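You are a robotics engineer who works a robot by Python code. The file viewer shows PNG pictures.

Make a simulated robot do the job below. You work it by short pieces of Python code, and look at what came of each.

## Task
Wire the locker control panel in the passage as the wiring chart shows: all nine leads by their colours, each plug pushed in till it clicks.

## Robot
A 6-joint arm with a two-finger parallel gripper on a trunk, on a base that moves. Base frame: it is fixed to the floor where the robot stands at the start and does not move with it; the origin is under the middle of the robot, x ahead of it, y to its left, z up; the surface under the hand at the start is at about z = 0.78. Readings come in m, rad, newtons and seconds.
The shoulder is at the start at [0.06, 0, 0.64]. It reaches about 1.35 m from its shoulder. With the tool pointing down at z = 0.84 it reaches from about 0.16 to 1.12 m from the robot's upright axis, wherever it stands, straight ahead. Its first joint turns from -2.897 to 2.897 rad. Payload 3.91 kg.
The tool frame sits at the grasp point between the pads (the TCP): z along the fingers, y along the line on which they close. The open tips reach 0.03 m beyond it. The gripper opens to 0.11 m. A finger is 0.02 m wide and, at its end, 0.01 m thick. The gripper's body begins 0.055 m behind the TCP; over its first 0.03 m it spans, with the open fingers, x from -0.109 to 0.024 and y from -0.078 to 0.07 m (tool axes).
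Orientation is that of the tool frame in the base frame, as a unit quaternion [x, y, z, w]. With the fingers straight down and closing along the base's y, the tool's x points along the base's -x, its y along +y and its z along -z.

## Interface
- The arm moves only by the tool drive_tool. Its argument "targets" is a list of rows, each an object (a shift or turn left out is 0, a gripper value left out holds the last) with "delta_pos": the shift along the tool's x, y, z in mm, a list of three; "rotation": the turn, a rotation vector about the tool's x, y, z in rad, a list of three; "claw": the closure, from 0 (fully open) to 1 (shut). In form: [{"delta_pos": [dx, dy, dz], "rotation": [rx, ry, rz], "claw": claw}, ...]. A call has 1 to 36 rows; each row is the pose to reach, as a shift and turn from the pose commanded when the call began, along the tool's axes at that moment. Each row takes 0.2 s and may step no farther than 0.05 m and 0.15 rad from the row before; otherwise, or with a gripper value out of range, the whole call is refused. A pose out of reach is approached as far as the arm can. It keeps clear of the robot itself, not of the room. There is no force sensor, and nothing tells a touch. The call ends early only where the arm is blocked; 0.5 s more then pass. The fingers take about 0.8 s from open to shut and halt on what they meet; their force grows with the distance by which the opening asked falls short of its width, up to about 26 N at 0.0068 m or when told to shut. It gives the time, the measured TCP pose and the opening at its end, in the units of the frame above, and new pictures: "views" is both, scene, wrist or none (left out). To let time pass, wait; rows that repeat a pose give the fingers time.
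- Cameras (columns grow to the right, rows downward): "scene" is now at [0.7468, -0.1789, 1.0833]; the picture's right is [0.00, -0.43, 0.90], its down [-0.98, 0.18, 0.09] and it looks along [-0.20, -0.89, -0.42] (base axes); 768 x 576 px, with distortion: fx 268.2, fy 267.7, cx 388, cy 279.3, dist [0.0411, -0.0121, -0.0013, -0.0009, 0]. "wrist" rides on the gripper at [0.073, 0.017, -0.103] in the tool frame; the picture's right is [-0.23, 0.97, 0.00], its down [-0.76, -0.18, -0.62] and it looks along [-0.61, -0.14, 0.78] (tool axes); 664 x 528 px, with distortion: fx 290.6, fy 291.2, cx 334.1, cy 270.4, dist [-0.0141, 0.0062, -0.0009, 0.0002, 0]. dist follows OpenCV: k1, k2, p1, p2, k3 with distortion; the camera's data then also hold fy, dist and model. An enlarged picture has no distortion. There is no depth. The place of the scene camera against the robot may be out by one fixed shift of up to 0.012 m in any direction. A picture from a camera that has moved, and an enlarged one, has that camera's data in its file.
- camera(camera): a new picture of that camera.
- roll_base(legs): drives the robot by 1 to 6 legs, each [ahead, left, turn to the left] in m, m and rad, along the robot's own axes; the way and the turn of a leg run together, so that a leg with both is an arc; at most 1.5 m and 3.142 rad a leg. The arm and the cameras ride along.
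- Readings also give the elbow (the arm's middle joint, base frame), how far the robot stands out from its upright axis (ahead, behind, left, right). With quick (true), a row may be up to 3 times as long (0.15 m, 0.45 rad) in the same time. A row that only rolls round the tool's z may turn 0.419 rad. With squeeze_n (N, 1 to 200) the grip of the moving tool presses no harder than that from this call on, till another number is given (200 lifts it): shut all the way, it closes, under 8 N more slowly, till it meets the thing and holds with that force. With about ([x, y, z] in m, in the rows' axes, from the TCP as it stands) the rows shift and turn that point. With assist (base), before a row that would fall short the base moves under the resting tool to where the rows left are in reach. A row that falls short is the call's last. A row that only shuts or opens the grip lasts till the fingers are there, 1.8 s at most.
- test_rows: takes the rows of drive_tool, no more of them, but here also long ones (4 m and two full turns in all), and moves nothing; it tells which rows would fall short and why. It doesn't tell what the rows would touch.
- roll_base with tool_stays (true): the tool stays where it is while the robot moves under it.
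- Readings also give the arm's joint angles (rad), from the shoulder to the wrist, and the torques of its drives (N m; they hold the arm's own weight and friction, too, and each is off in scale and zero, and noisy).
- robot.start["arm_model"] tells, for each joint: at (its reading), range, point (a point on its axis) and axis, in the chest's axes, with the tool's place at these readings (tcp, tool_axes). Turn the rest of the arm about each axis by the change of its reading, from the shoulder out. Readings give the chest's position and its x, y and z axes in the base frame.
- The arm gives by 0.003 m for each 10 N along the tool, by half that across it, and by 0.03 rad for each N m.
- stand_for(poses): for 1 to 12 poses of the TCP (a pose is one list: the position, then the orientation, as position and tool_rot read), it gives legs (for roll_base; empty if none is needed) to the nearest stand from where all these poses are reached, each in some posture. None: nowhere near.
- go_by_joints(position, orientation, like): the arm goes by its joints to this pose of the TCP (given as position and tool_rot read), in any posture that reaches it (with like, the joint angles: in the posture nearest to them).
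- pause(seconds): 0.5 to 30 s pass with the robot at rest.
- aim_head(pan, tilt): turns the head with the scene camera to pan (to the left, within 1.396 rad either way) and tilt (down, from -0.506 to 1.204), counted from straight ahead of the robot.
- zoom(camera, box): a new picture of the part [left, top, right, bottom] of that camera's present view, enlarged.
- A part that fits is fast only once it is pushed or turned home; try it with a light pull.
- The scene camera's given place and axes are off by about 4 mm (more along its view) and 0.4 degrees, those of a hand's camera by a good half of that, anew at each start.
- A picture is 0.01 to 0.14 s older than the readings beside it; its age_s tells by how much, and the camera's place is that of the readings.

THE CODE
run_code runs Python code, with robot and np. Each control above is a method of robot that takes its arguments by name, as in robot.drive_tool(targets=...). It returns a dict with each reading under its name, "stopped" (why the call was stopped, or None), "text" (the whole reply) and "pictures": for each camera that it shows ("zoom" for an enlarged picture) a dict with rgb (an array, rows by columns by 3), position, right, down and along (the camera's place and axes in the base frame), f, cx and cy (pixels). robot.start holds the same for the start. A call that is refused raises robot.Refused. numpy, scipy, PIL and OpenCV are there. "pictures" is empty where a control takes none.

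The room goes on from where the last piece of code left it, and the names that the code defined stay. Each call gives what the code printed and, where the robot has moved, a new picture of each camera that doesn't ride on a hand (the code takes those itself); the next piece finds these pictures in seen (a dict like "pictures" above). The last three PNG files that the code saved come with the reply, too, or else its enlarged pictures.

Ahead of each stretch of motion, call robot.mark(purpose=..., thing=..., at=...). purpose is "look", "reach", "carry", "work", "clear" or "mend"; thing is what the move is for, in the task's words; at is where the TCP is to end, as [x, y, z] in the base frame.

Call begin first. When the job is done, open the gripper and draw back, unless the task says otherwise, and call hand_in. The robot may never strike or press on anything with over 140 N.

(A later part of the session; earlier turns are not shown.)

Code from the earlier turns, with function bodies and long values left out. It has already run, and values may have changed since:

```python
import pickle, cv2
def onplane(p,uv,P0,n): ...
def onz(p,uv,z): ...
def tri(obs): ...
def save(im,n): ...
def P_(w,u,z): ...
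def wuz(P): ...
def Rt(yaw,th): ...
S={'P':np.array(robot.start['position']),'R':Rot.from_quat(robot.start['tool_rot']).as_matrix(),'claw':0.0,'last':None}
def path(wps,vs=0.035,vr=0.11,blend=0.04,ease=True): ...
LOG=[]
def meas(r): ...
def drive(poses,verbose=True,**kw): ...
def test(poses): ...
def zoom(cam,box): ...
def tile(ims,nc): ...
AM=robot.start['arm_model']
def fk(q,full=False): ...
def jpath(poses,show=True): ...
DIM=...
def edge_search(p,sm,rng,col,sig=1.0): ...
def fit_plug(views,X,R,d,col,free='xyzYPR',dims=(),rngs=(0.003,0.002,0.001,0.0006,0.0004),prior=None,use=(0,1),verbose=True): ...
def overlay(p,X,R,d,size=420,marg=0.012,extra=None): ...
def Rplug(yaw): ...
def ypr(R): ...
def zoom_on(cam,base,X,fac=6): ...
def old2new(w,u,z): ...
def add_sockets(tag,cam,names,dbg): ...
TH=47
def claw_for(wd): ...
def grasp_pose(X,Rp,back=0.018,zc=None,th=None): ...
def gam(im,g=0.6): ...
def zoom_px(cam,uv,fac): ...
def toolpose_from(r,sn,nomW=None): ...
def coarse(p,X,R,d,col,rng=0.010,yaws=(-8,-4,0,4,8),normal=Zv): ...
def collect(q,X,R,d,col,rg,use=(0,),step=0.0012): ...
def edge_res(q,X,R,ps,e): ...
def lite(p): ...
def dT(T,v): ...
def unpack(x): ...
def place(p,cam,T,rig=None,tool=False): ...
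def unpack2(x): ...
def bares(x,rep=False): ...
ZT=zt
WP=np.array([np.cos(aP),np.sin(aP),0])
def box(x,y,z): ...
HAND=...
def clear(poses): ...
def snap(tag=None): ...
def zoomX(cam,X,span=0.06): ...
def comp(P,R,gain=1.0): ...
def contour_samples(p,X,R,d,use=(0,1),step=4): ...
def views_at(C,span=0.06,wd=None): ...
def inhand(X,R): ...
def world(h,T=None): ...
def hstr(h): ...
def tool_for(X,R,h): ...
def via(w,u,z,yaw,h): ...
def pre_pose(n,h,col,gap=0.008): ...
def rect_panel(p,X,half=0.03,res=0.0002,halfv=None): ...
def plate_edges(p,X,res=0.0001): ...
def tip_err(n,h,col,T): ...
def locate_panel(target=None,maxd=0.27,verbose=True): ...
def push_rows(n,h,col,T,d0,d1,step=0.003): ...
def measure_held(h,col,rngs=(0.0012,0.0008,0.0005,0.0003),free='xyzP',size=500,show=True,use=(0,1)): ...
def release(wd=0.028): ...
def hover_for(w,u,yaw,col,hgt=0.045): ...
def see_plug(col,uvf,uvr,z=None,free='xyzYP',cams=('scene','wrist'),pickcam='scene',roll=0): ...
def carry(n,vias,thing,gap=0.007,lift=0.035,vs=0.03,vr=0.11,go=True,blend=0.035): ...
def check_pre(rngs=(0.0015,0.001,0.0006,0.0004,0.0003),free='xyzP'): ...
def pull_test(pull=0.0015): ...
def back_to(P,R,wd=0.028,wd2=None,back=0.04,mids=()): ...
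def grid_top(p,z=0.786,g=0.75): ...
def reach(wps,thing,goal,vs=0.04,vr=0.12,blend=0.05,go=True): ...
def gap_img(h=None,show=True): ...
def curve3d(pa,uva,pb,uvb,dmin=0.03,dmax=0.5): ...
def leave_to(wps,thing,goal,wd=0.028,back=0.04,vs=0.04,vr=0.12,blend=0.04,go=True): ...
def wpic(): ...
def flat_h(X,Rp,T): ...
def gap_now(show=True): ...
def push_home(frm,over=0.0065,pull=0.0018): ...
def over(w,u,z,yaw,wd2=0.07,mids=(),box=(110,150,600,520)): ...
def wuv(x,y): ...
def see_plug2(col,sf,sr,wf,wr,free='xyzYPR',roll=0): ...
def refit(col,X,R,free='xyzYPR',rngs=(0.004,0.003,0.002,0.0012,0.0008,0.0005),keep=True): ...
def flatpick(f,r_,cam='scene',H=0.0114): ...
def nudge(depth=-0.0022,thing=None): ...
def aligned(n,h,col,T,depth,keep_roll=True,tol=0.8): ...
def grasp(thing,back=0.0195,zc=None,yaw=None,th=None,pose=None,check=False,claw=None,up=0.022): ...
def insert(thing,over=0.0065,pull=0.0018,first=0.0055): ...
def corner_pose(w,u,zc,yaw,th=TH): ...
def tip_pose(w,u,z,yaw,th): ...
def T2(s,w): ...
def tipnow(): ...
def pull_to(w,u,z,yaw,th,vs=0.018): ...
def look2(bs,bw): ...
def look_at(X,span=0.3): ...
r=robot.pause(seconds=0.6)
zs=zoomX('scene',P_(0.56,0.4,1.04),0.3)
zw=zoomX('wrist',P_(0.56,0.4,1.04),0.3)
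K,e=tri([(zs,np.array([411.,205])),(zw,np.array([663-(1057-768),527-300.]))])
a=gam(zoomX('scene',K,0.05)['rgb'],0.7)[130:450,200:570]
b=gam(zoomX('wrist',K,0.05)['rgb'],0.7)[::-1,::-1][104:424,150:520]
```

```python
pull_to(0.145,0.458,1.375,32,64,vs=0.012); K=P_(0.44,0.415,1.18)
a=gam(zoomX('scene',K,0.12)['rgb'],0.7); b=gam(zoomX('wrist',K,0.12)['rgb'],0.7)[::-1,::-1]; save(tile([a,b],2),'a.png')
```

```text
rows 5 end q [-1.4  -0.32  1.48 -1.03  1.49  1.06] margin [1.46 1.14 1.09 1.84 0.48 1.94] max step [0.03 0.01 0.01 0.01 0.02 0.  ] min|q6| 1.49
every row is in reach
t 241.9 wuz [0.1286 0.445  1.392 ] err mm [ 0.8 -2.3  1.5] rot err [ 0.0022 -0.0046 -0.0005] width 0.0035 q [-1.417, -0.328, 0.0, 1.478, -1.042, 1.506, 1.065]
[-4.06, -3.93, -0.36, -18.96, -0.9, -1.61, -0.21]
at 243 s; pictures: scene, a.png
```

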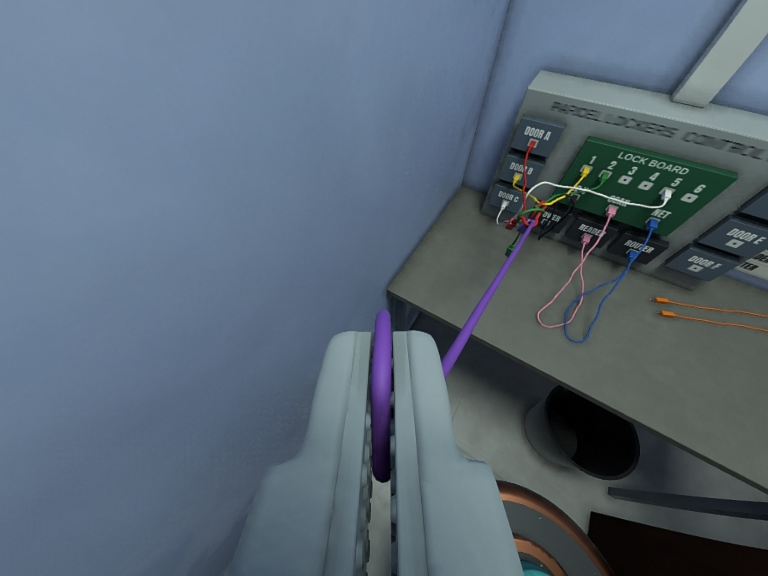

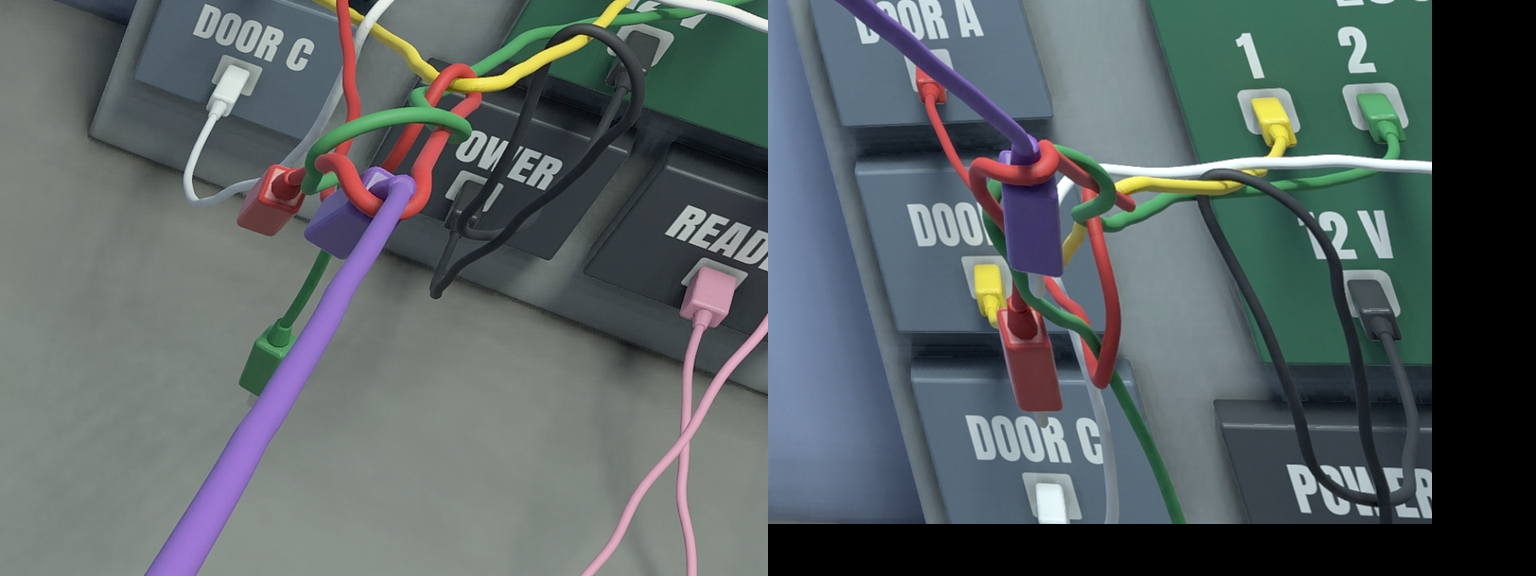

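```python
dirn=P_(-0.85,0.10,0.50); dirn/=np.linalg.norm(dirn)
for i in range(6):
    r=drive([(S['P']+dirn*0.008,S['R'],None)],verbose=False); tq=r['joint torques']; print(i,tq,np.round(wuz(np.array(r['position'])-S['P'])*1000,1))
    if tq[0]<-6.3 or (i>0 and tq[0]>-1.2): break
snap(); K=P_(0.43,0.415,1.19)
a=gam(zoomX('scene',K,0.14)['rgb'],0.7); b=gam(zoomX('wrist',K,0.14)['rgb'],0.7)[::-1,::-1]; save(tile([a,b],2),'a.png')
```

```text
0 [-4.45, -3.86, 0.1, -19.01, -0.86, -1.55, -0.1] [ 2.2 -2.9 -0.1]
1 [-4.48, -3.08, 0.33, -19.86, -0.81, -1.86, -0.09] [ 0.9 -2.4 -0.2]
2 [0.33, -4.33, 0.02, -17.33, -1.26, -0.63, -0.15] [-2.  -2.4  2.9]
at 247 s; pictures: scene, a.png
```

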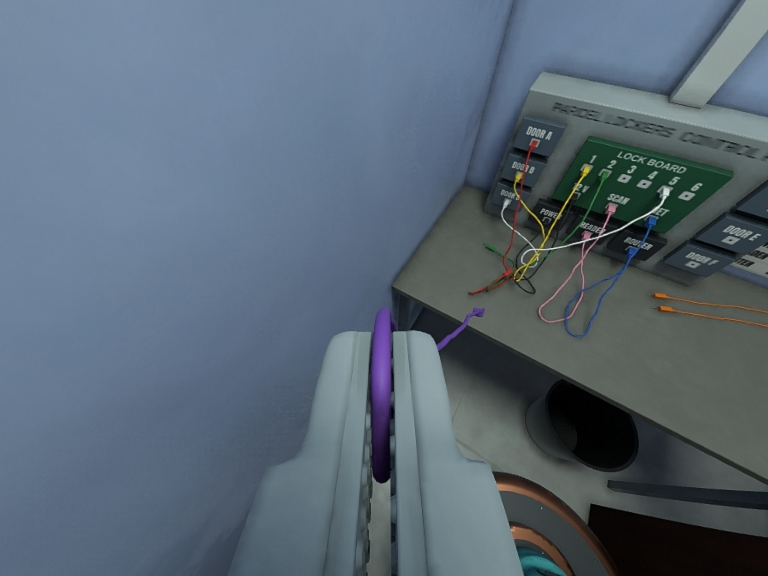

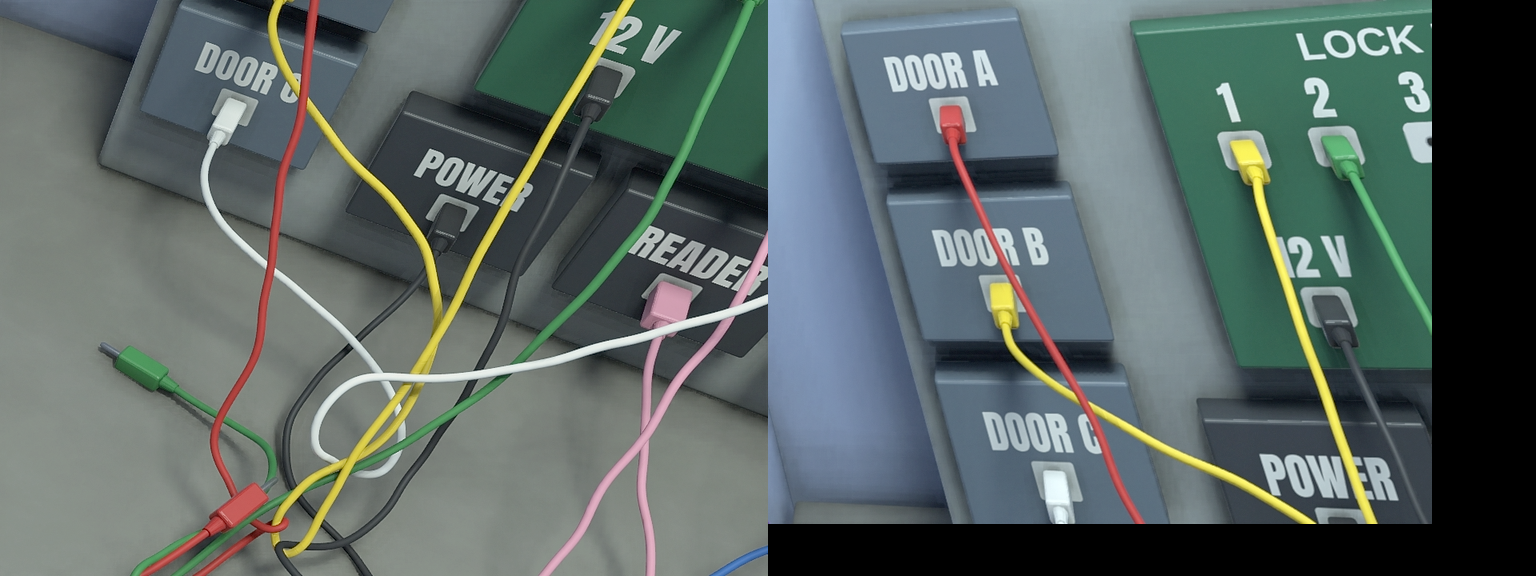

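```python
snap('16'); print(tipnow())
zz=zoom('scene',(450,215,590,320)); S['z']=place(zz,'scene',S['T']); save(gam(zz['rgb'],0.7),'a.png')
zz=place(zoom('scene',(385,190,768,478)),'scene',S['T']); save(grid_top(zz),'b.png'); wpic()
```

```text
[0.1244 0.4604 1.3871]
at 250 s; pictures: a.png, b.png, w.png
```

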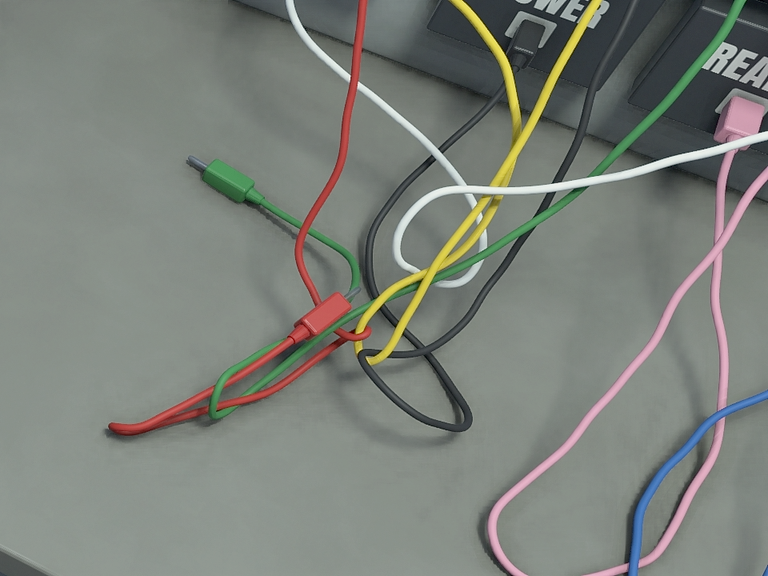

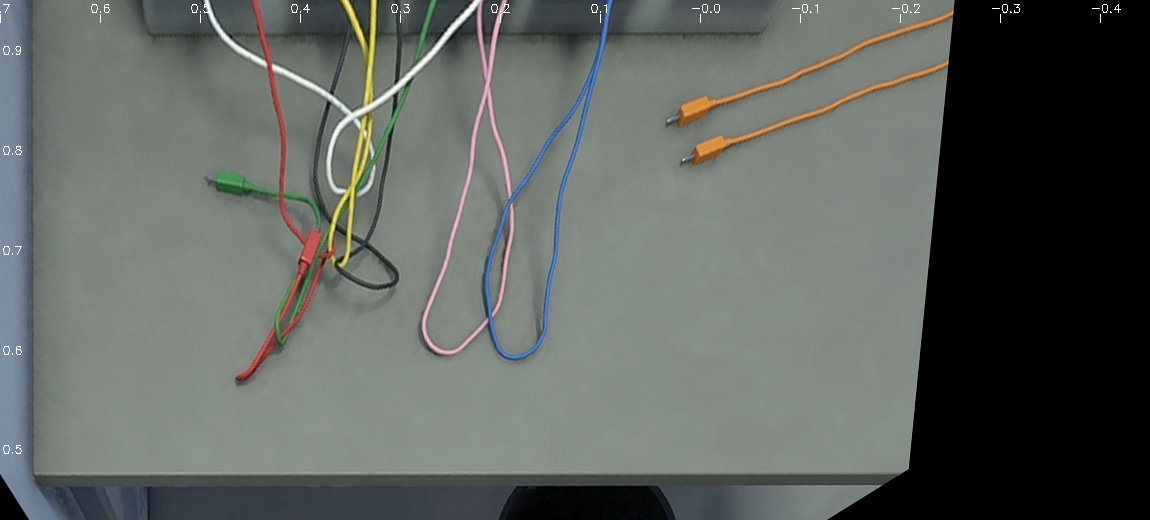

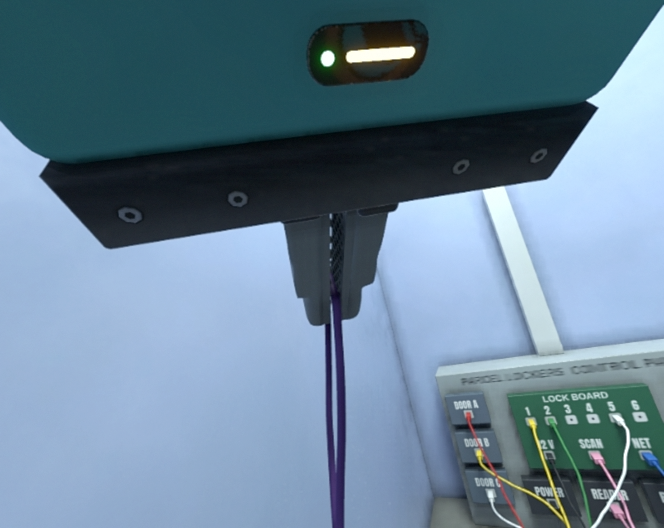

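```python
td=np.array([0.715,0.085]); dv=np.array([-0.5,-0.866])
wps=[tip_pose(0.42,0.26,1.35,0,58),tip_pose(0.66,0.085,1.29,-28,55),tip_pose(0.705,0.075,1.20,-30,54)]
for ang,rad in[(12,0.365),(28,0.35),(45,0.35),(62,0.36),(77,0.37),(87,0.385)]:
    a=np.radians(ang); xy=td+dv*rad*np.sin(a); wps.append(tip_pose(xy[0],xy[1],ZT+rad*np.cos(a),-30,54-8*ang/87))
pp=path(wps,vs=0.03,vr=0.08,blend=0.05); Q=jpath(pp); clear(pp); print(test(pp)); print(wuz(pp[-1][0]),wuz(fk(Q[-1],True)[2][4]))
robot.mark(purpose='mend',thing='purple lead: lay it out on the free table',at=pp[-1][0].tolist())
r=drive(pp); snap(); wpic()
```

```text
rows 46 end q [ 0.94 -0.25  2.4  -0.    0.19  0.  ] margin [1.43 1.05 0.16 1.82 0.46 1.94] max step [0.09 0.03 0.06 0.06 0.05 0.07] min|q6| 0.19
clear mm: {'fingers': {'table': 13}}
every row is in reach
[ 0.5102 -0.2407  0.8218] [ 0.3825 -0.1669  0.9642]
t 261.4 wuz [ 0.5786 -0.1195  1.0476] err mm [-0.6 -1.1 -0.2] rot err [ 0.0012 -0.0038  0.0001] width 0.0035 q [0.583, -0.346, 0.0, 2.061, -0.463, 0.632, 0.618]
t 264.0 wuz [ 0.5099 -0.2404  0.8209] err mm [-0.3  0.3 -0.9] rot err [-0.0026 -0.0045  0.0037] width 0.0035 q [0.944, -0.258, 0.0, 2.407, 0.038, 0.187, -0.042]
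at 264 s; pictures: scene, w.png
```

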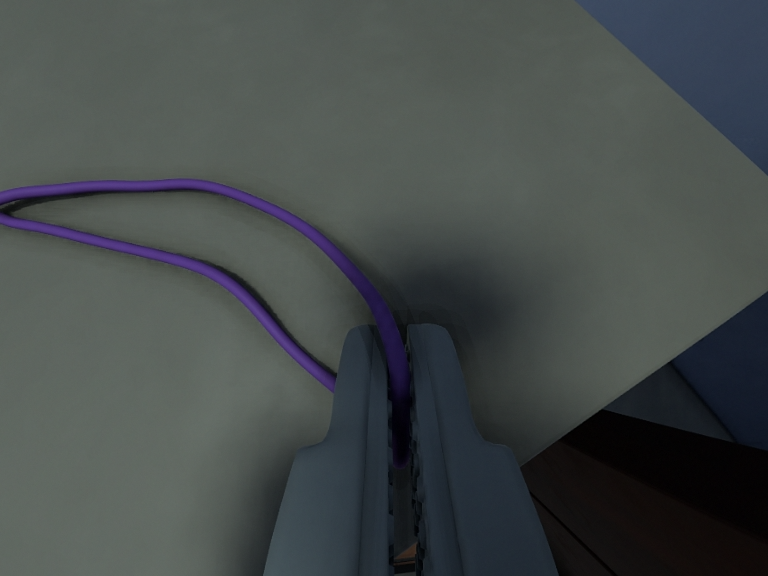

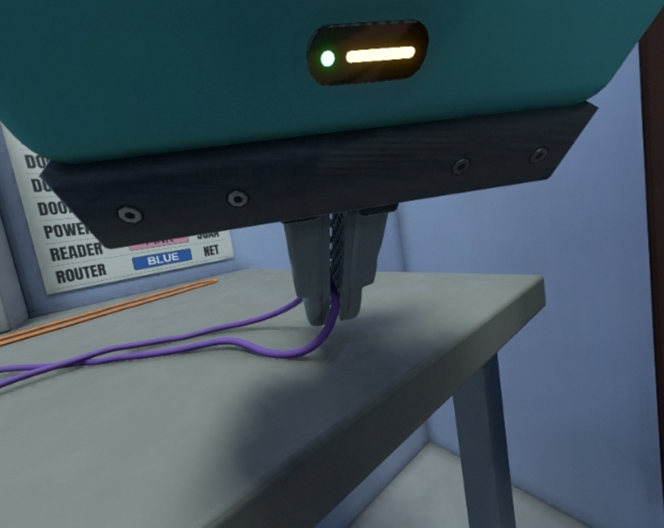

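```python
robot.mark(purpose='clear',thing='purple lead',at=(S['P']+[0,0,0.05]).tolist())
drive([(S['P'],S['R'],claw_for(0.028))],squeeze_n=200,verbose=False)
reach([(S['P']+P_(0.005,0,0.06),S['R']),(P_(0.60,-0.09,0.94),Rt(20,TH),claw_for(0.05)),(P_(0.655,0.01,0.93),Rt(55,TH),claw_for(0.06))],'purple lead, first plug',P_(0.68,0.04,0.81)); wpic()
```

```text
rows 16 end q [ 0.67 -0.06  2.02  0.91  1.06 -1.64] margin [1.93 1.17 0.19 1.95 0.95 1.36] max step [0.03 0.03 0.04 0.18 0.07 0.23] min|q6| 0.23
clear mm: {}
every row is in reach
t 269.0 wuz [0.6538 0.0094 0.932 ] err mm [-1.2 -0.6  2. ] rot err [ 0.0027 -0.0003 -0.0017] width 0.0598 q [0.677, -0.072, 0.0, 2.025, 0.908, 1.061, -1.635]
at 269 s; pictures: scene, w.png
```

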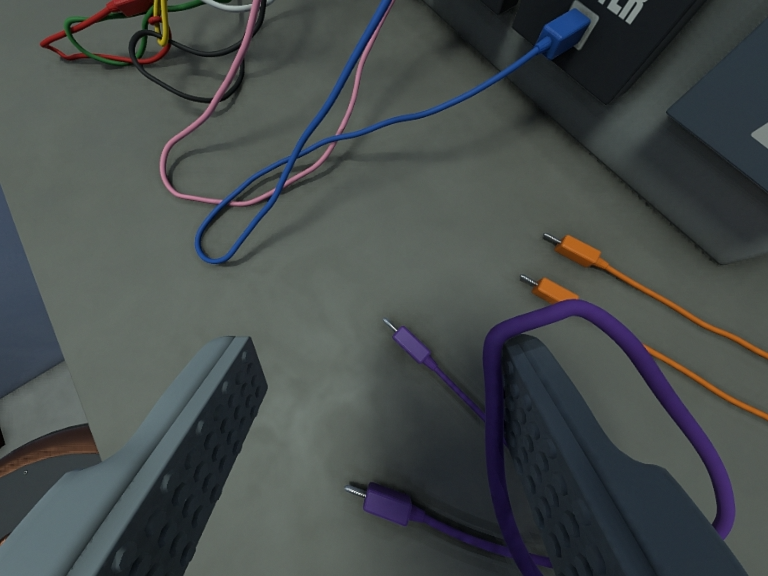

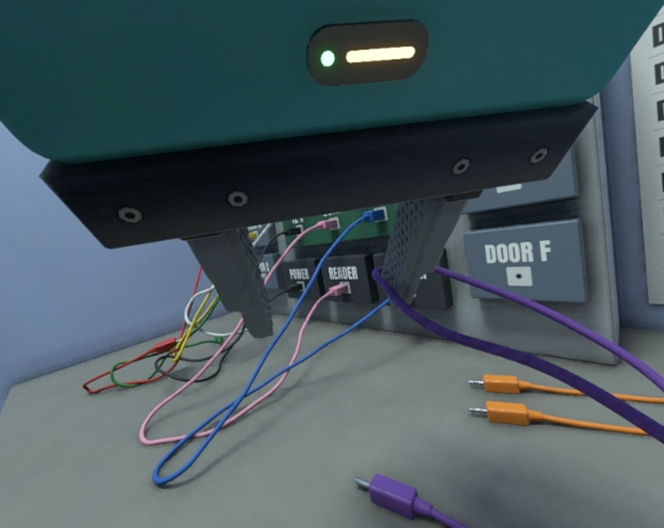

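```python
import inspect
snap()
save(gam(S['snap']['scene']['rgb'],0.8),'s.png'); wpic()
print(wuz(S['P']), S['claw'])
```

```text
[0.655 0.01  0.93 ] 0.4545454545454546
at 269 s; pictures: s.png, w.png
```

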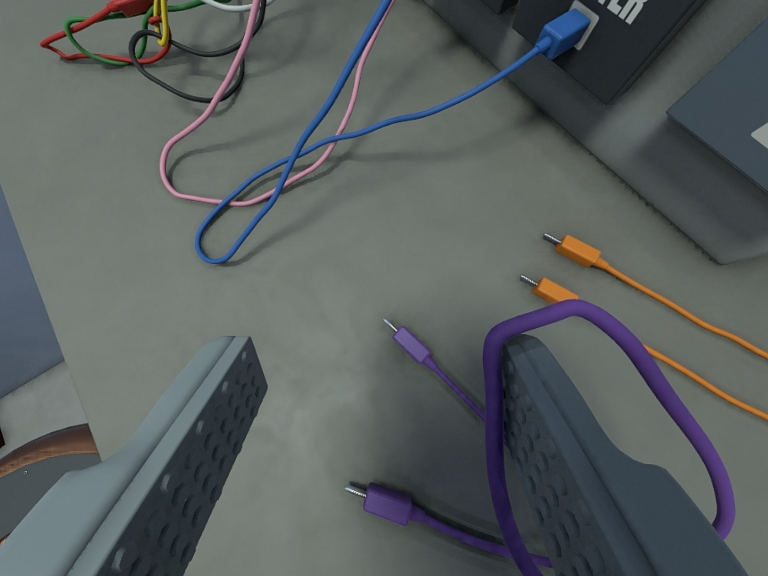

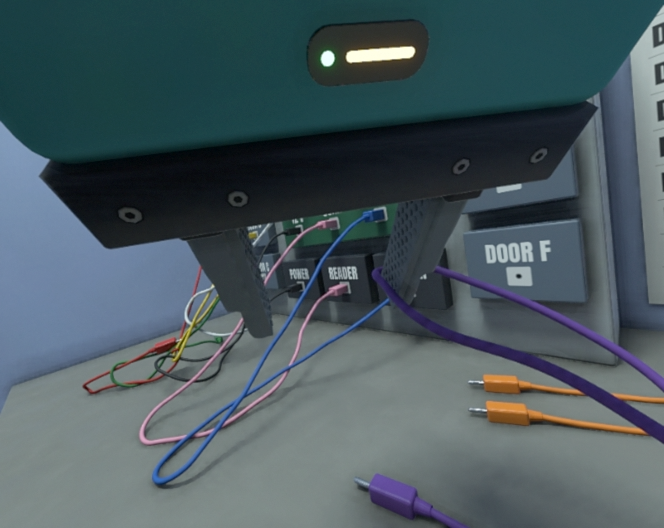

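```python
for r in LOG[-6:]:
    P,R=meas(r); z=wuz(R[:,2]); print(r['t'],wuz(P),'yaw',round(np.degrees(np.arctan2(z[1],z[0])),1),'th',round(np.degrees(np.arccos(-z[2])),1),r['width'])
sn=S['snap']
print(wuz(sn['scene']['position']),wuz(sn['wrist']['position']))
print(HAND.keys(), {k:(v.min(0),v.max(0)) for k,v in HAND.items()})
print(S['last']['joint angles'], AM['range'])
print(T2((492,345),(378,275)))
print(DIM)
```

```text
245.3 [0.115  0.4465 1.3983] yaw 32.1 th 64.2 0.0035
246.1 [0.1053 0.4473 1.4055] yaw 32.1 th 63.9 0.0035
261.4 [ 0.5786 -0.1195  1.0476] yaw -29.9 th 50.1 0.0035
264.0 [ 0.5099 -0.2404  0.8209] yaw -29.8 th 46.3 0.0035
264.7 [ 0.5087 -0.2399  0.8225] yaw -29.9 th 46.0 0.0285
269.0 [0.6538 0.0094 0.932 ] yaw 55.0 th 47.1 0.0598
[0.6699 0.0263 0.9863] [ 0.5678 -0.0826  0.9489]
dict_keys(['fingers', 'palm', 'body', 'wrist', 'head', 'cam']) {'fingers': (array([-0.01 , -0.022, -0.05 ]), array([0.01 , 0.022, 0.03 ])), 'palm': (array([-0.024, -0.072, -0.085]), array([ 0.024,  0.072, -0.055])), 'body': (array([-0.04 , -0.065, -0.14 ]), array([ 0.04 ,  0.065, -0.085])), 'wrist': (array([-0.05, -0.05, -0.25]), array([ 0.05,  0.05, -0.14])), 'head': (array([-0.125, -0.04 , -0.16 ]), array([-0.03 ,  0.04 , -0.029])), 'cam': (array([ 0.06 , -0.01 , -0.125]), array([ 0.088,  0.045, -0.095]))}
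[0.677, -0.072, 0.0, 2.025, 0.908, 1.061, -1.635] [[-2.86234, 2.86234], [-1.46608, 2.05949], [0.0, 0.0], [0.03491, 2.56563], [-2.86234, 2.86234], [-2.00713, 2.00713], [-3.00197, 3.00197]]
(array([0.6919, 0.0144, 0.9208]), [array([3. , 0.6]), array([ 1.1, -0.6])])
{'jack': {'L': 0.0274, 'W': 0.0114, 'H': 0.0114, 'pl': 0.014, 'pw': 0.003, 'ph': 0.0035, 'rl': 0.01, 'rr': 0.0012, 'round': True, 'ch': 0.0013}, 'dc': {'L': 0.0274, 'W': 0.0126, 'H': 0.0126, 'pl': 0.0093, 'pw': 0.005, 'ph': 0.0055, 'rl': 0.01, 'rr': 0.0012, 'round': True, 'ch': 0.0015}, 'usb': {'L': 0.0275, 'W': 0.0164, 'H': 0.0115, 'pl': 0.0093, 'pw': 0.012, 'ph': 0.0044, 'rl': 0.01, 'rr': 0.0012, 'round': False, 'ch': 0.0012}, 'net': {'L': 0.0276, 'W': 0.0158, 'H': 0.0131, 'pl': 0.0124, 'pw': 0.01145, 'ph': 0.0088, 'rl': 0.01, 'rr': 0.0012, 'round': False, 'ch': 0.0015}}
at 269 s; pictures: none, as the robot has not moved
```

```python
for (w,u,yaw) in [(0.69,0.025,100),(0.61,-0.03,125),(0.794,0.006,111.5)]:
    Ph,Rh,Pg=hover_for(w,u,yaw,'purple',0.0)
    pp=path([(Ph,Rh)]); jpath(pp); clear(pp); print(test(pp))
pp=path([(P_(0.635,-0.16,0.87),Rt(65,40)),(P_(0.63,-0.24,0.87),Rt(70,15))],vs=0.03,vr=0.1); jpath(pp); clear(pp); print(test(pp))
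print(flatpick((398,331),(425,358)),flatpick((368,495),(410,508)))
print(S['last']['text'])
```

```text
rows 9 end q [ 0.68  0.27  1.86  0.73  1.47 -2.26] margin [2.17 1.43 0.55 1.95 0.53 0.74] max step [0.01 0.04 0.03 0.04 0.06 0.09] min|q6| 1.09
clear mm: {'fingers': {'table': 1}, 'cam': {'table': 29}}
every row is in reach
rows 13 end q [ 0.71  0.27  1.86  0.47  1.7  -2.59] margin [2.12 1.42 0.55 1.96 0.31 0.41] max step [0.02 0.03 0.02 0.06 0.08 0.09] min|q6| 1.1
clear mm: {'fingers': {'table': 1}, 'cam': {'table': 29}}
every row is in reach
rows 11 end q [ 0.64  0.48  1.54  0.65  1.65 -2.3 ] margin [2.18 1.43 0.56 1.96 0.36 0.7 ] max step [0.01 0.06 0.06 0.04 0.07 0.08] min|q6| 1.09
clear mm: {'fingers': {'table': 1}, 'palm': {'panel': -5}, 'body': {'panel': 3}, 'wrist': {'panel': 20}, 'cam': {'table': 29}}
every row is in reach
rows 12 end q [ 0.93  0.12  1.83  0.27  1.25 -1.82] margin [1.93 1.41 0.55 1.97 0.74 1.09] max step [0.05 0.03 0.03 0.1  0.04 0.05] min|q6| 1.08
clear mm: {}
every row is in reach
(array([0.6859, 0.0384]), 99.7, 26.1) (array([ 0.6142, -0.0296]), 130.5, 25.8)
t: 269.0
position: [0.6023, -0.2546, 0.932]
tool_rot: [-0.246, 0.883, 0.108, 0.385]
width: 0.0598
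joint angles: [0.677, -0.072, 0.0, 2.025, 0.908, 1.061, -1.635]
joint torques: [0.4, -20.98, -0.83, -19.58, 0.96, 0.22, -0.04]
elbow: [0.0618, -0.0006, 1.2353]
joints allow a turn about the tool's z of: [4.538, -1.222]
robot x, y, heading: [0.0018, 0.0024, 0.002]
stands out: [0.648, 0.305, 0.305, 0.402]
chest position: [0.0623, 0.0, 0.6402]
chest axes: [[1.0, 0.0, -0.0023], [0.0, 1.0, 0.001], [0.0023, -0.001, 1.0]]
head pan, tilt: [0.0, 0.524]
at 269 s; pictures: scene
```

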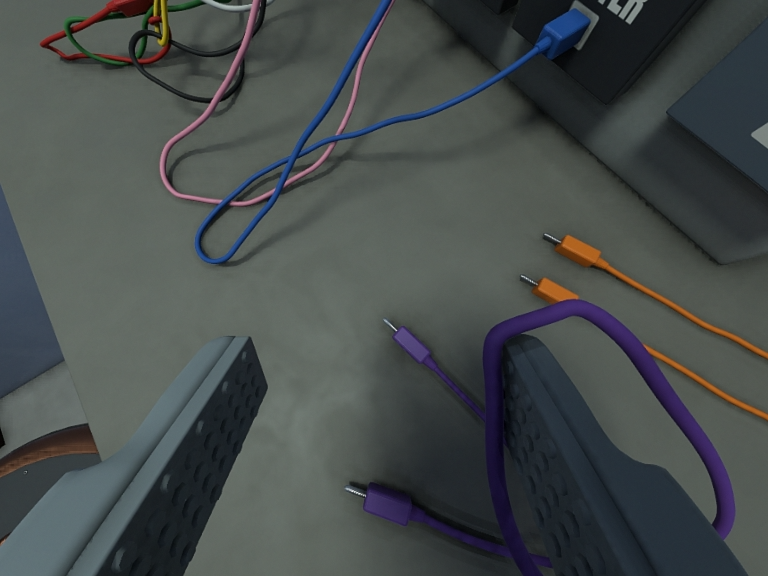

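```python
Pe=P_(0.63,-0.24,0.87)
pp=path([(P_(0.635,-0.16,0.875),Rt(65,42)),(Pe,Rt(70,15))],vs=0.03,vr=0.1)
robot.mark(purpose='mend',thing='purple lead caught on the finger',at=Pe.tolist())
r=drive(pp); snap(); wpic()
```

```text
t 273.0 wuz [ 0.6291 -0.2386  0.87  ] err mm [-0.9  1.4  0. ] rot err [0.005  0.0022 0.0038] width 0.0598 q [0.929, 0.106, 0.0, 1.833, 0.276, 1.262, -1.831]
at 273 s; pictures: scene, w.png
```

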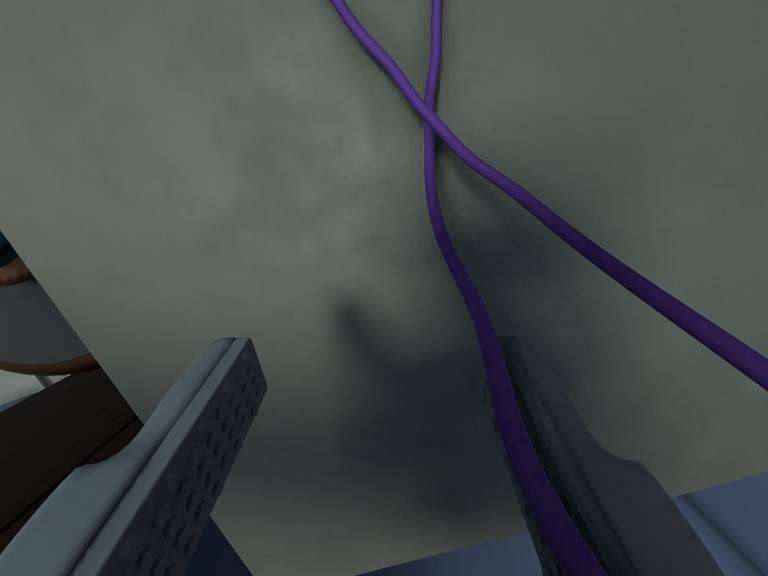

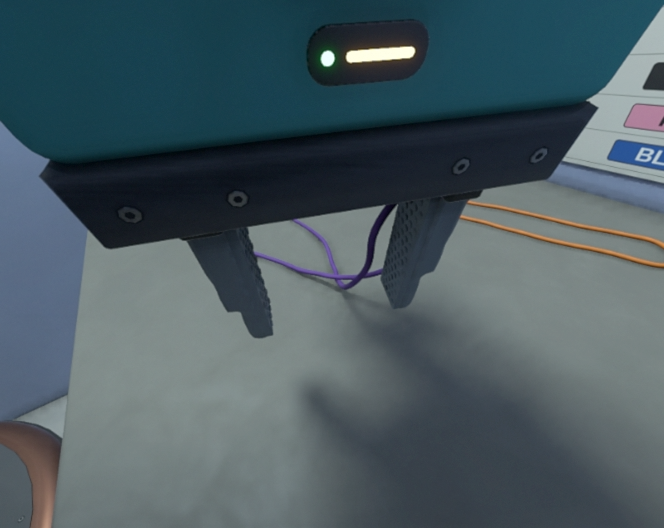

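```python
sn=S['snap']
c=curve3d(sn['scene'],[(430,140),(432,200),(455,265),(480,315),(500,380),(520,450),(545,510),(570,560)],sn['wrist'],[wuv(*p) for p in [(335,275),(343,288),(355,282),(367,265),(372,240),(380,218),(390,205),(400,195)]],dmin=0.01,dmax=0.3)
print(c)
for row in c: print(np.round(S['T'][1].T@(P_(*row[:3])-S['T'][0]),4))
print(S['T'][1].T@(sn['scene']['position']-S['T'][0]))
z=zoom('wrist',[663-520,527-330,663-300,527-155]); save(gam(z['rgb'],0.6)[::-1,::-1],'a.png')
```

```text
[[ 0.6726 -0.1775  0.7958  0.0467]
 [ 0.6647 -0.1975  0.8108  0.0881]
 [ 0.6621 -0.2156  0.833   0.1136]
 [ 0.6617 -0.2245  0.8487  0.1119]
 [ 0.6588 -0.2305  0.8635  0.2039]
 [ 0.6566 -0.2347  0.8738  0.1178]
 [ 0.6561 -0.2373  0.8801  0.1166]
 [ 0.6563 -0.2387  0.8846  0.223 ]]
[-0.0507 -0.0203  0.0906]
[-0.0339 -0.0196  0.0704]
[-0.0224 -0.0232  0.0443]
[-0.0183 -0.0257  0.0269]
[-0.0158 -0.025   0.0109]
[-0.0139 -0.0243 -0.0002]
[-0.0131 -0.0247 -0.0071]
[-0.0131 -0.0253 -0.0117]
[-0.0572 -0.0045 -0.0226]
at 273 s; pictures: a.png
```

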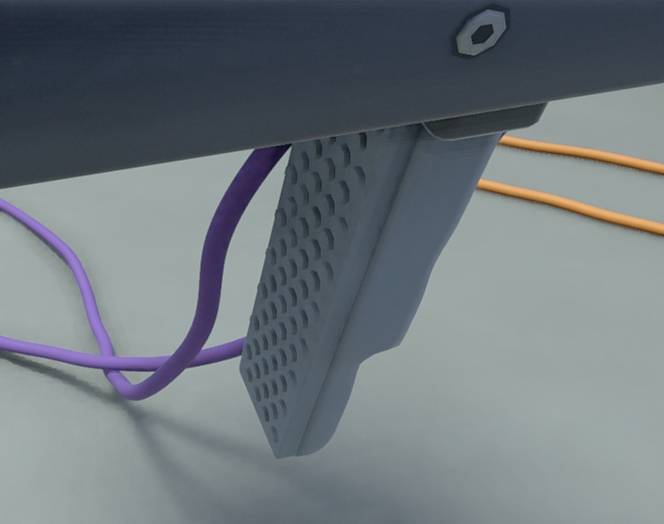

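```python
Pe=P_(0.635,-0.245,0.985)
pp=path([(P_(0.625,-0.265,0.92),Rt(72,12)),(Pe,Rt(80,20))],vs=0.03,vr=0.1); jpath(pp); clear(pp); print(test(pp))
robot.mark(purpose='mend',thing='purple lead caught on the finger',at=Pe.tolist())
r=drive(pp); snap(); wpic()
```

```text
rows 6 end q [ 0.95  0.12  1.62  0.32  1.53 -1.96] margin [1.91 1.57 0.76 2.54 0.47 1.04] max step [0.01 0.01 0.04 0.04 0.07 0.04] min|q6| 1.28
clear mm: {'wrist': {'right': 26}}
every row is in reach
t 274.8 wuz [ 0.6343 -0.2456  0.9842] err mm [-0.7 -0.6 -0.8] rot err [ 0.0015 -0.0011  0.0014] width 0.0598 q [0.955, 0.106, 0.0, 1.628, 0.328, 1.536, -1.972]
at 275 s; pictures: scene, w.png
```

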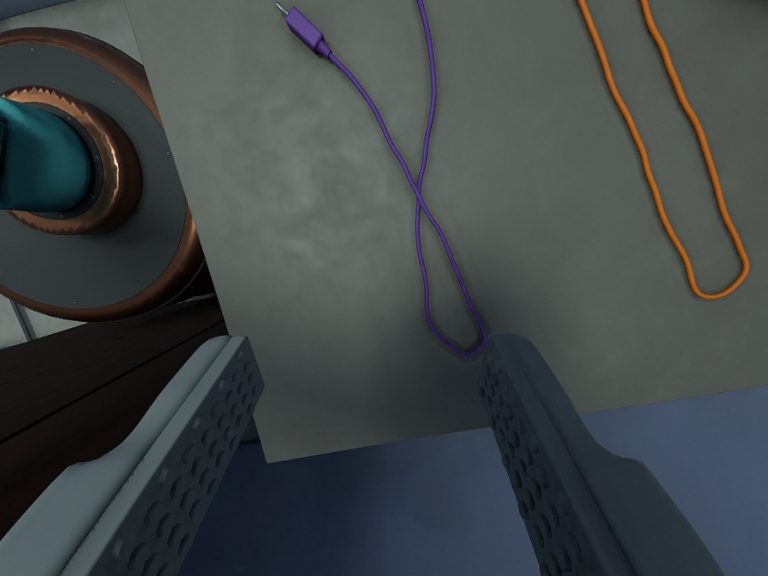

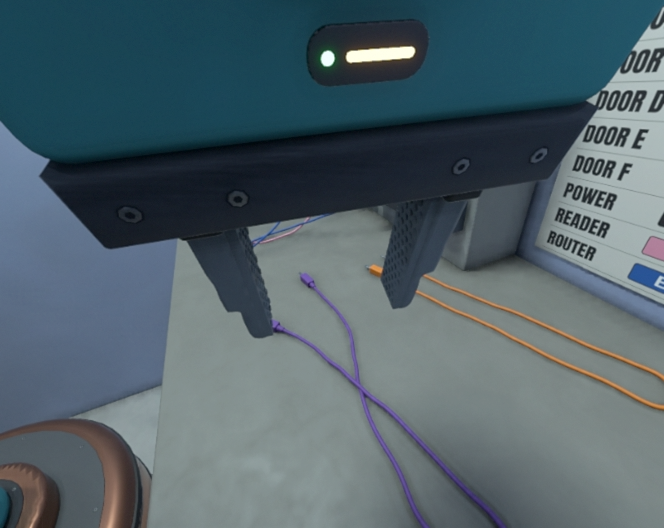

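```python
print(HAND['head'].round(3).tolist()[:40], len(HAND['head']))
C1=P_(0.835,0.02,ZT+0.0057)-Rplug(112)[:,0]*0.0137
palm=np.array([[x,y,z] for x in(-0.024,0.024) for y in(-0.078,0.07) for z in(-0.055,-0.085)])
for psi in(80,75,72,68,64):
    Pg,Rg=grasp_pose(C1+Rplug(psi)[:,0]*0.0137,Rplug(psi),back=0.0195,zc=ZT+0.0012)
    A=wuz(Pg+palm@Rg.T); H=wuz(Pg+HAND['head']@Rg.T); print(psi,A[A[:,0].argmax()],H[H[:,0].argmax()])
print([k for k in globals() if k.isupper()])
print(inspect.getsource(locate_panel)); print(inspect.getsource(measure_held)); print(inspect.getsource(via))
```

```text
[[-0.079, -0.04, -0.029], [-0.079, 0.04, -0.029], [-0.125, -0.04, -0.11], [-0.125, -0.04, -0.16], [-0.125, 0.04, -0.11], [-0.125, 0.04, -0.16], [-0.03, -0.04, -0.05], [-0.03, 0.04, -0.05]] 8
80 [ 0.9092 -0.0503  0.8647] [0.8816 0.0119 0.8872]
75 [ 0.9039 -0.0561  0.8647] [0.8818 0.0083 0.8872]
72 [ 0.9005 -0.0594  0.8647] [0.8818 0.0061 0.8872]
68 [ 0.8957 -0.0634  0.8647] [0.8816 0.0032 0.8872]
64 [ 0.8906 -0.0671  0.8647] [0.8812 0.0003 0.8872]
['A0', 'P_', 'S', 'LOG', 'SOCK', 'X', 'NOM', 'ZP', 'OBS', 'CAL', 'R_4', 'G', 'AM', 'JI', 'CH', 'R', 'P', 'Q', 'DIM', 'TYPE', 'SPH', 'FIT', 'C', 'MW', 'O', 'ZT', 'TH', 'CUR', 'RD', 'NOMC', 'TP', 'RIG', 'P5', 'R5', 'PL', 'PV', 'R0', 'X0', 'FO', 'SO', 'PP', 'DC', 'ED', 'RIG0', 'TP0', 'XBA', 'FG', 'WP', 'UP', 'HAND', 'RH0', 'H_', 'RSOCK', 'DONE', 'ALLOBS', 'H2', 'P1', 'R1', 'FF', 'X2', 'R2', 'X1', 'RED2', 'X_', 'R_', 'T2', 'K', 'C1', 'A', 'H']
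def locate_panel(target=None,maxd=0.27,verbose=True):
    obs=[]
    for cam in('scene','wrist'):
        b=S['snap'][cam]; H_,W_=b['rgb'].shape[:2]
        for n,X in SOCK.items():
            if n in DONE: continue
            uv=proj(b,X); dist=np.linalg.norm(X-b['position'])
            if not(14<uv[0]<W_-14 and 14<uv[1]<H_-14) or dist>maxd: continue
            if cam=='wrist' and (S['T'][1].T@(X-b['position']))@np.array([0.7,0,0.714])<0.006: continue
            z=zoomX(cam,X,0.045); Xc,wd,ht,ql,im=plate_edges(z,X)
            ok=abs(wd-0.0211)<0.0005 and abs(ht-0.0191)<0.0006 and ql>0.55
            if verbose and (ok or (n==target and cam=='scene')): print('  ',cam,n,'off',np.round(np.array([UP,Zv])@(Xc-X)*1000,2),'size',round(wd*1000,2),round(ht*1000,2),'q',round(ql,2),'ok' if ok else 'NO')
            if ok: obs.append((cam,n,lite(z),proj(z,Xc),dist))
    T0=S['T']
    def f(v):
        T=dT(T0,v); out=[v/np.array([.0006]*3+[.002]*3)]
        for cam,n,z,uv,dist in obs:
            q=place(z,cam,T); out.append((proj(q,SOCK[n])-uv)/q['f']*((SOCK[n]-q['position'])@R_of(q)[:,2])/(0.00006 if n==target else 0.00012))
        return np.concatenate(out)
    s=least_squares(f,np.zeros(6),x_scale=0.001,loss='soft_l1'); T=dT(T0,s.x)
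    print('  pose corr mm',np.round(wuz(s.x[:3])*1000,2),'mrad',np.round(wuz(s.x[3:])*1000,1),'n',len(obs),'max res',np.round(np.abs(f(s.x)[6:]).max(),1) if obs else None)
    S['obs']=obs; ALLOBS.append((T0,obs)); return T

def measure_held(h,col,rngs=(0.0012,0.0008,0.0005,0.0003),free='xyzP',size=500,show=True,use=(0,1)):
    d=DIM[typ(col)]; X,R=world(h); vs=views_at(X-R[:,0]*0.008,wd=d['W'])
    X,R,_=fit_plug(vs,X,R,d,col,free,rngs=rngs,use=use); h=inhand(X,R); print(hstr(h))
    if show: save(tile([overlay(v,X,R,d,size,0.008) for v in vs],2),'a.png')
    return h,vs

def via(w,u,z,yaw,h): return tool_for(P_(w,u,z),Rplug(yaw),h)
at 275 s; pictures: none, as the robot has not moved
```

```python
psi=72
Pg,Rg=grasp_pose(C1+Rplug(psi)[:,0]*0.0137,Rplug(psi),back=0.0195,zc=ZT+0.0012)
Ph=Pg+P_(-0.016,-0.008,0.04)
r=reach([(P_(0.735,-0.11,0.915),Rt(74,42),claw_for(0.048)),(Ph,Rg,claw_for(0.042))],'orange lead plug',Pg,vs=0.035)
wpic()
```

```text
rows 11 end q [ 0.67  0.32  1.71  0.89  1.22 -1.88] margin [1.93 1.59 0.85 1.98 0.48 1.05] max step [0.03 0.03 0.02 0.08 0.04 0.02] min|q6| 1.22
clear mm: {'palm': {'panel': 19}, 'body': {'panel': 29}}
every row is in reach
t 277.5 wuz [ 0.8165 -0.02    0.8478] err mm [-1.1  0.5 -1.8] rot err [0.0043 0.0034 0.0029] width 0.0426 q [0.67, 0.309, 0.0, 1.716, 0.888, 1.23, -1.878]
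at 277 s; pictures: scene, w.png
```

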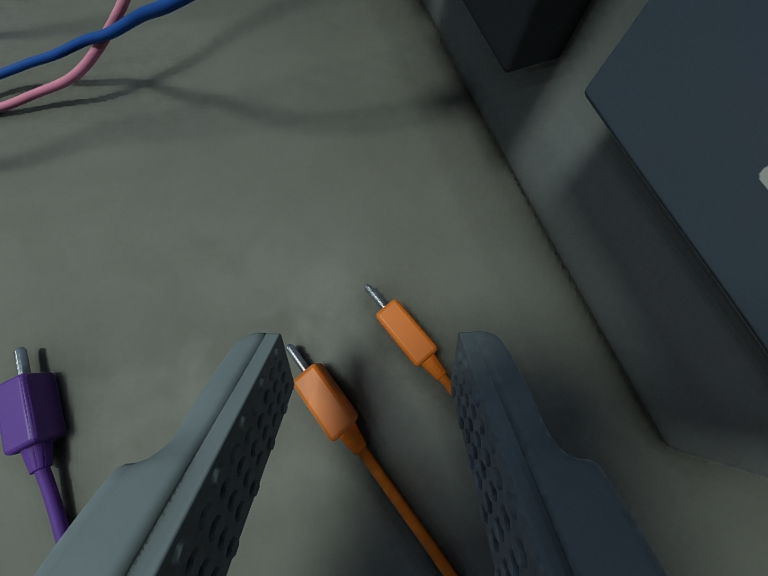

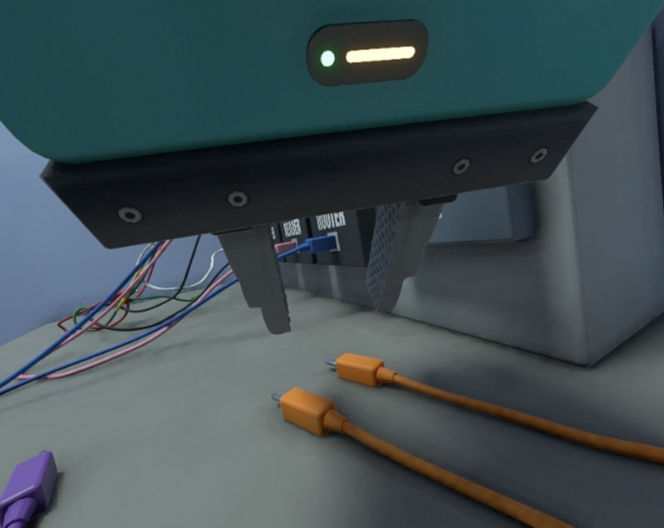

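```python
XO2,RO2=see_plug('orange',(305,370),(345,425))
XO1,RO1=see_plug('orange',(387,306),(427,352))
sn=S['snap']
print('F box right-bottom corner',wuz(onplane(sn['wrist'],wuv(513,238),P_(0.8985,0,0.85),WP)), 'left-bottom',wuz(onplane(sn['scene'],(586,93),P_(0.8985,0,0.85),WP)))
print('cabinet corner',wuz(onz(sn['wrist'],wuv(588,365),ZT)),wuz(onz(sn['scene'],(665,443),ZT)))
```

```text
med|e| mm [0.115, 0.093] n [143, 138] {}
orange front [0.794  0.0059 0.7857] ypr [111.02   0.39  -0.  ] centre above table 5.11
  med|e| mm [0.086, 0.061] n [166, 147] {}
orange front [0.8331 0.0208 0.7858] ypr [110.71   0.35  -0.  ] centre above table 5.21
F box right-bottom corner [ 0.8986 -0.051   0.8484] left-bottom [0.8984 0.0475 0.8478]
cabinet corner [ 0.9248 -0.0641  0.7807] [ 0.921  -0.0636  0.7807]
at 277 s; pictures: a.png
```

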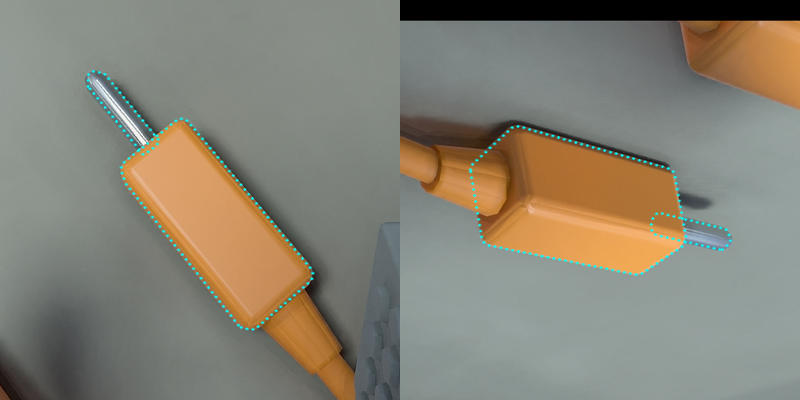

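```python
allp=np.concatenate([v for k,v in HAND.items()])
rows=[]
for r in LOG:
    if 'stands out' not in r: continue
    P,R=meas(r); bx=r['robot x, y, heading'][0]
    d=R.T@np.array([1,0,0]); sup=r['stands out'][0]-(P[0]-bx)
    rows.append((*d,sup,(allp@d).max(),r['width']))
rows=np.array(rows); idx=np.argsort(rows[:,1])
print(np.round(rows[idx][:25],3))
for p in [(107,247),(555,175),(42,175),(597,108)]:
    T=S['T']; X=onplane(sn['wrist'],wuv(*p),T[0]+T[1][:,2]*-0.055,T[1][:,2]); print(p,np.round(T[1].T@(X-T[0]),4))
```

```text
[[-0.1   -0.988  0.114  0.054  0.067  0.055]
 [-0.158 -0.971  0.178  0.051  0.064  0.032]
 [-0.172 -0.968  0.182  0.049  0.064  0.031]
 [-0.172 -0.966  0.195  0.049  0.063  0.016]
 [ 0.203 -0.957 -0.205  0.108  0.109  0.011]
 [ 0.197 -0.957 -0.213  0.108  0.111  0.018]
 [-0.227 -0.943  0.244  0.047  0.06   0.011]
 [-0.237 -0.938  0.252  0.045  0.059  0.028]
 [-0.241 -0.935  0.258  0.045  0.059  0.012]
 [-0.244 -0.934  0.261  0.046  0.059  0.028]
 [-0.25  -0.929  0.272  0.045  0.058  0.028]
 [-0.252 -0.929  0.273  0.045  0.058  0.012]
 [-0.252 -0.928  0.273  0.045  0.058  0.028]
 [-0.26  -0.923  0.285  0.047  0.057  0.027]
 [-0.315 -0.889  0.332  0.047  0.053  0.011]
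 [-0.52  -0.832  0.191  0.069  0.077  0.06 ]
 [-0.454 -0.748  0.484  0.047  0.052  0.043]
 [-0.665 -0.725  0.178  0.083  0.093  0.06 ]
 [-0.566 -0.563  0.603  0.044  0.05   0.016]
 [-0.583 -0.518  0.627  0.048  0.049  0.06 ]
 [-0.663 -0.235  0.71   0.037  0.041  0.011]
 [-0.665 -0.218  0.715  0.036  0.041  0.028]
 [-0.431 -0.146  0.891  0.035  0.034  0.004]
 [-0.435 -0.144  0.889  0.034  0.034  0.004]
 [-0.431 -0.143  0.891  0.034  0.034  0.004]]
(107, 247) [ 0.0211  0.0559 -0.055 ]
(555, 175) [ 0.0207 -0.0598 -0.055 ]
(42, 175) [-0.0119  0.0802 -0.055 ]
(597, 108) [-0.0114 -0.1041 -0.055 ]
at 277 s; pictures: none, as the robot has not moved
```

```python
HAND['palm']=np.array([[x,y,z] for x in(-0.024,0.024) for y in(-0.061,0.061) for z in(-0.055,-0.085)])
h=grasp('orange lead plug',yaw=80,claw=claw_for(0.034),check=True); wpic()
```

```text
clear mm: {'fingers': {'table': 2}, 'palm': {'panel': 7}, 'body': {'panel': 5}, 'head': {'panel': 18}}
t 279.1 wuz [ 0.8338 -0.0131  0.8113] err mm [-1.2  0.6  0.8] rot err [ 0.0028  0.0021 -0.0003] width 0.0109 q [0.656, 0.386, 0.0, 1.674, 0.866, 1.286, -1.988]
expected in hand mm [-5.89  0.   43.45]  ypr [-0.    0.35 -0.  ] width 0.0109 W 0.0114
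  med|e| mm [0.14, 0.126] n [134, 50] {}
in hand mm [-9.67  0.41 46.33]  ypr [ 0.    0.24 -0.  ]
at 279 s; pictures: scene, a.png, w.png
```

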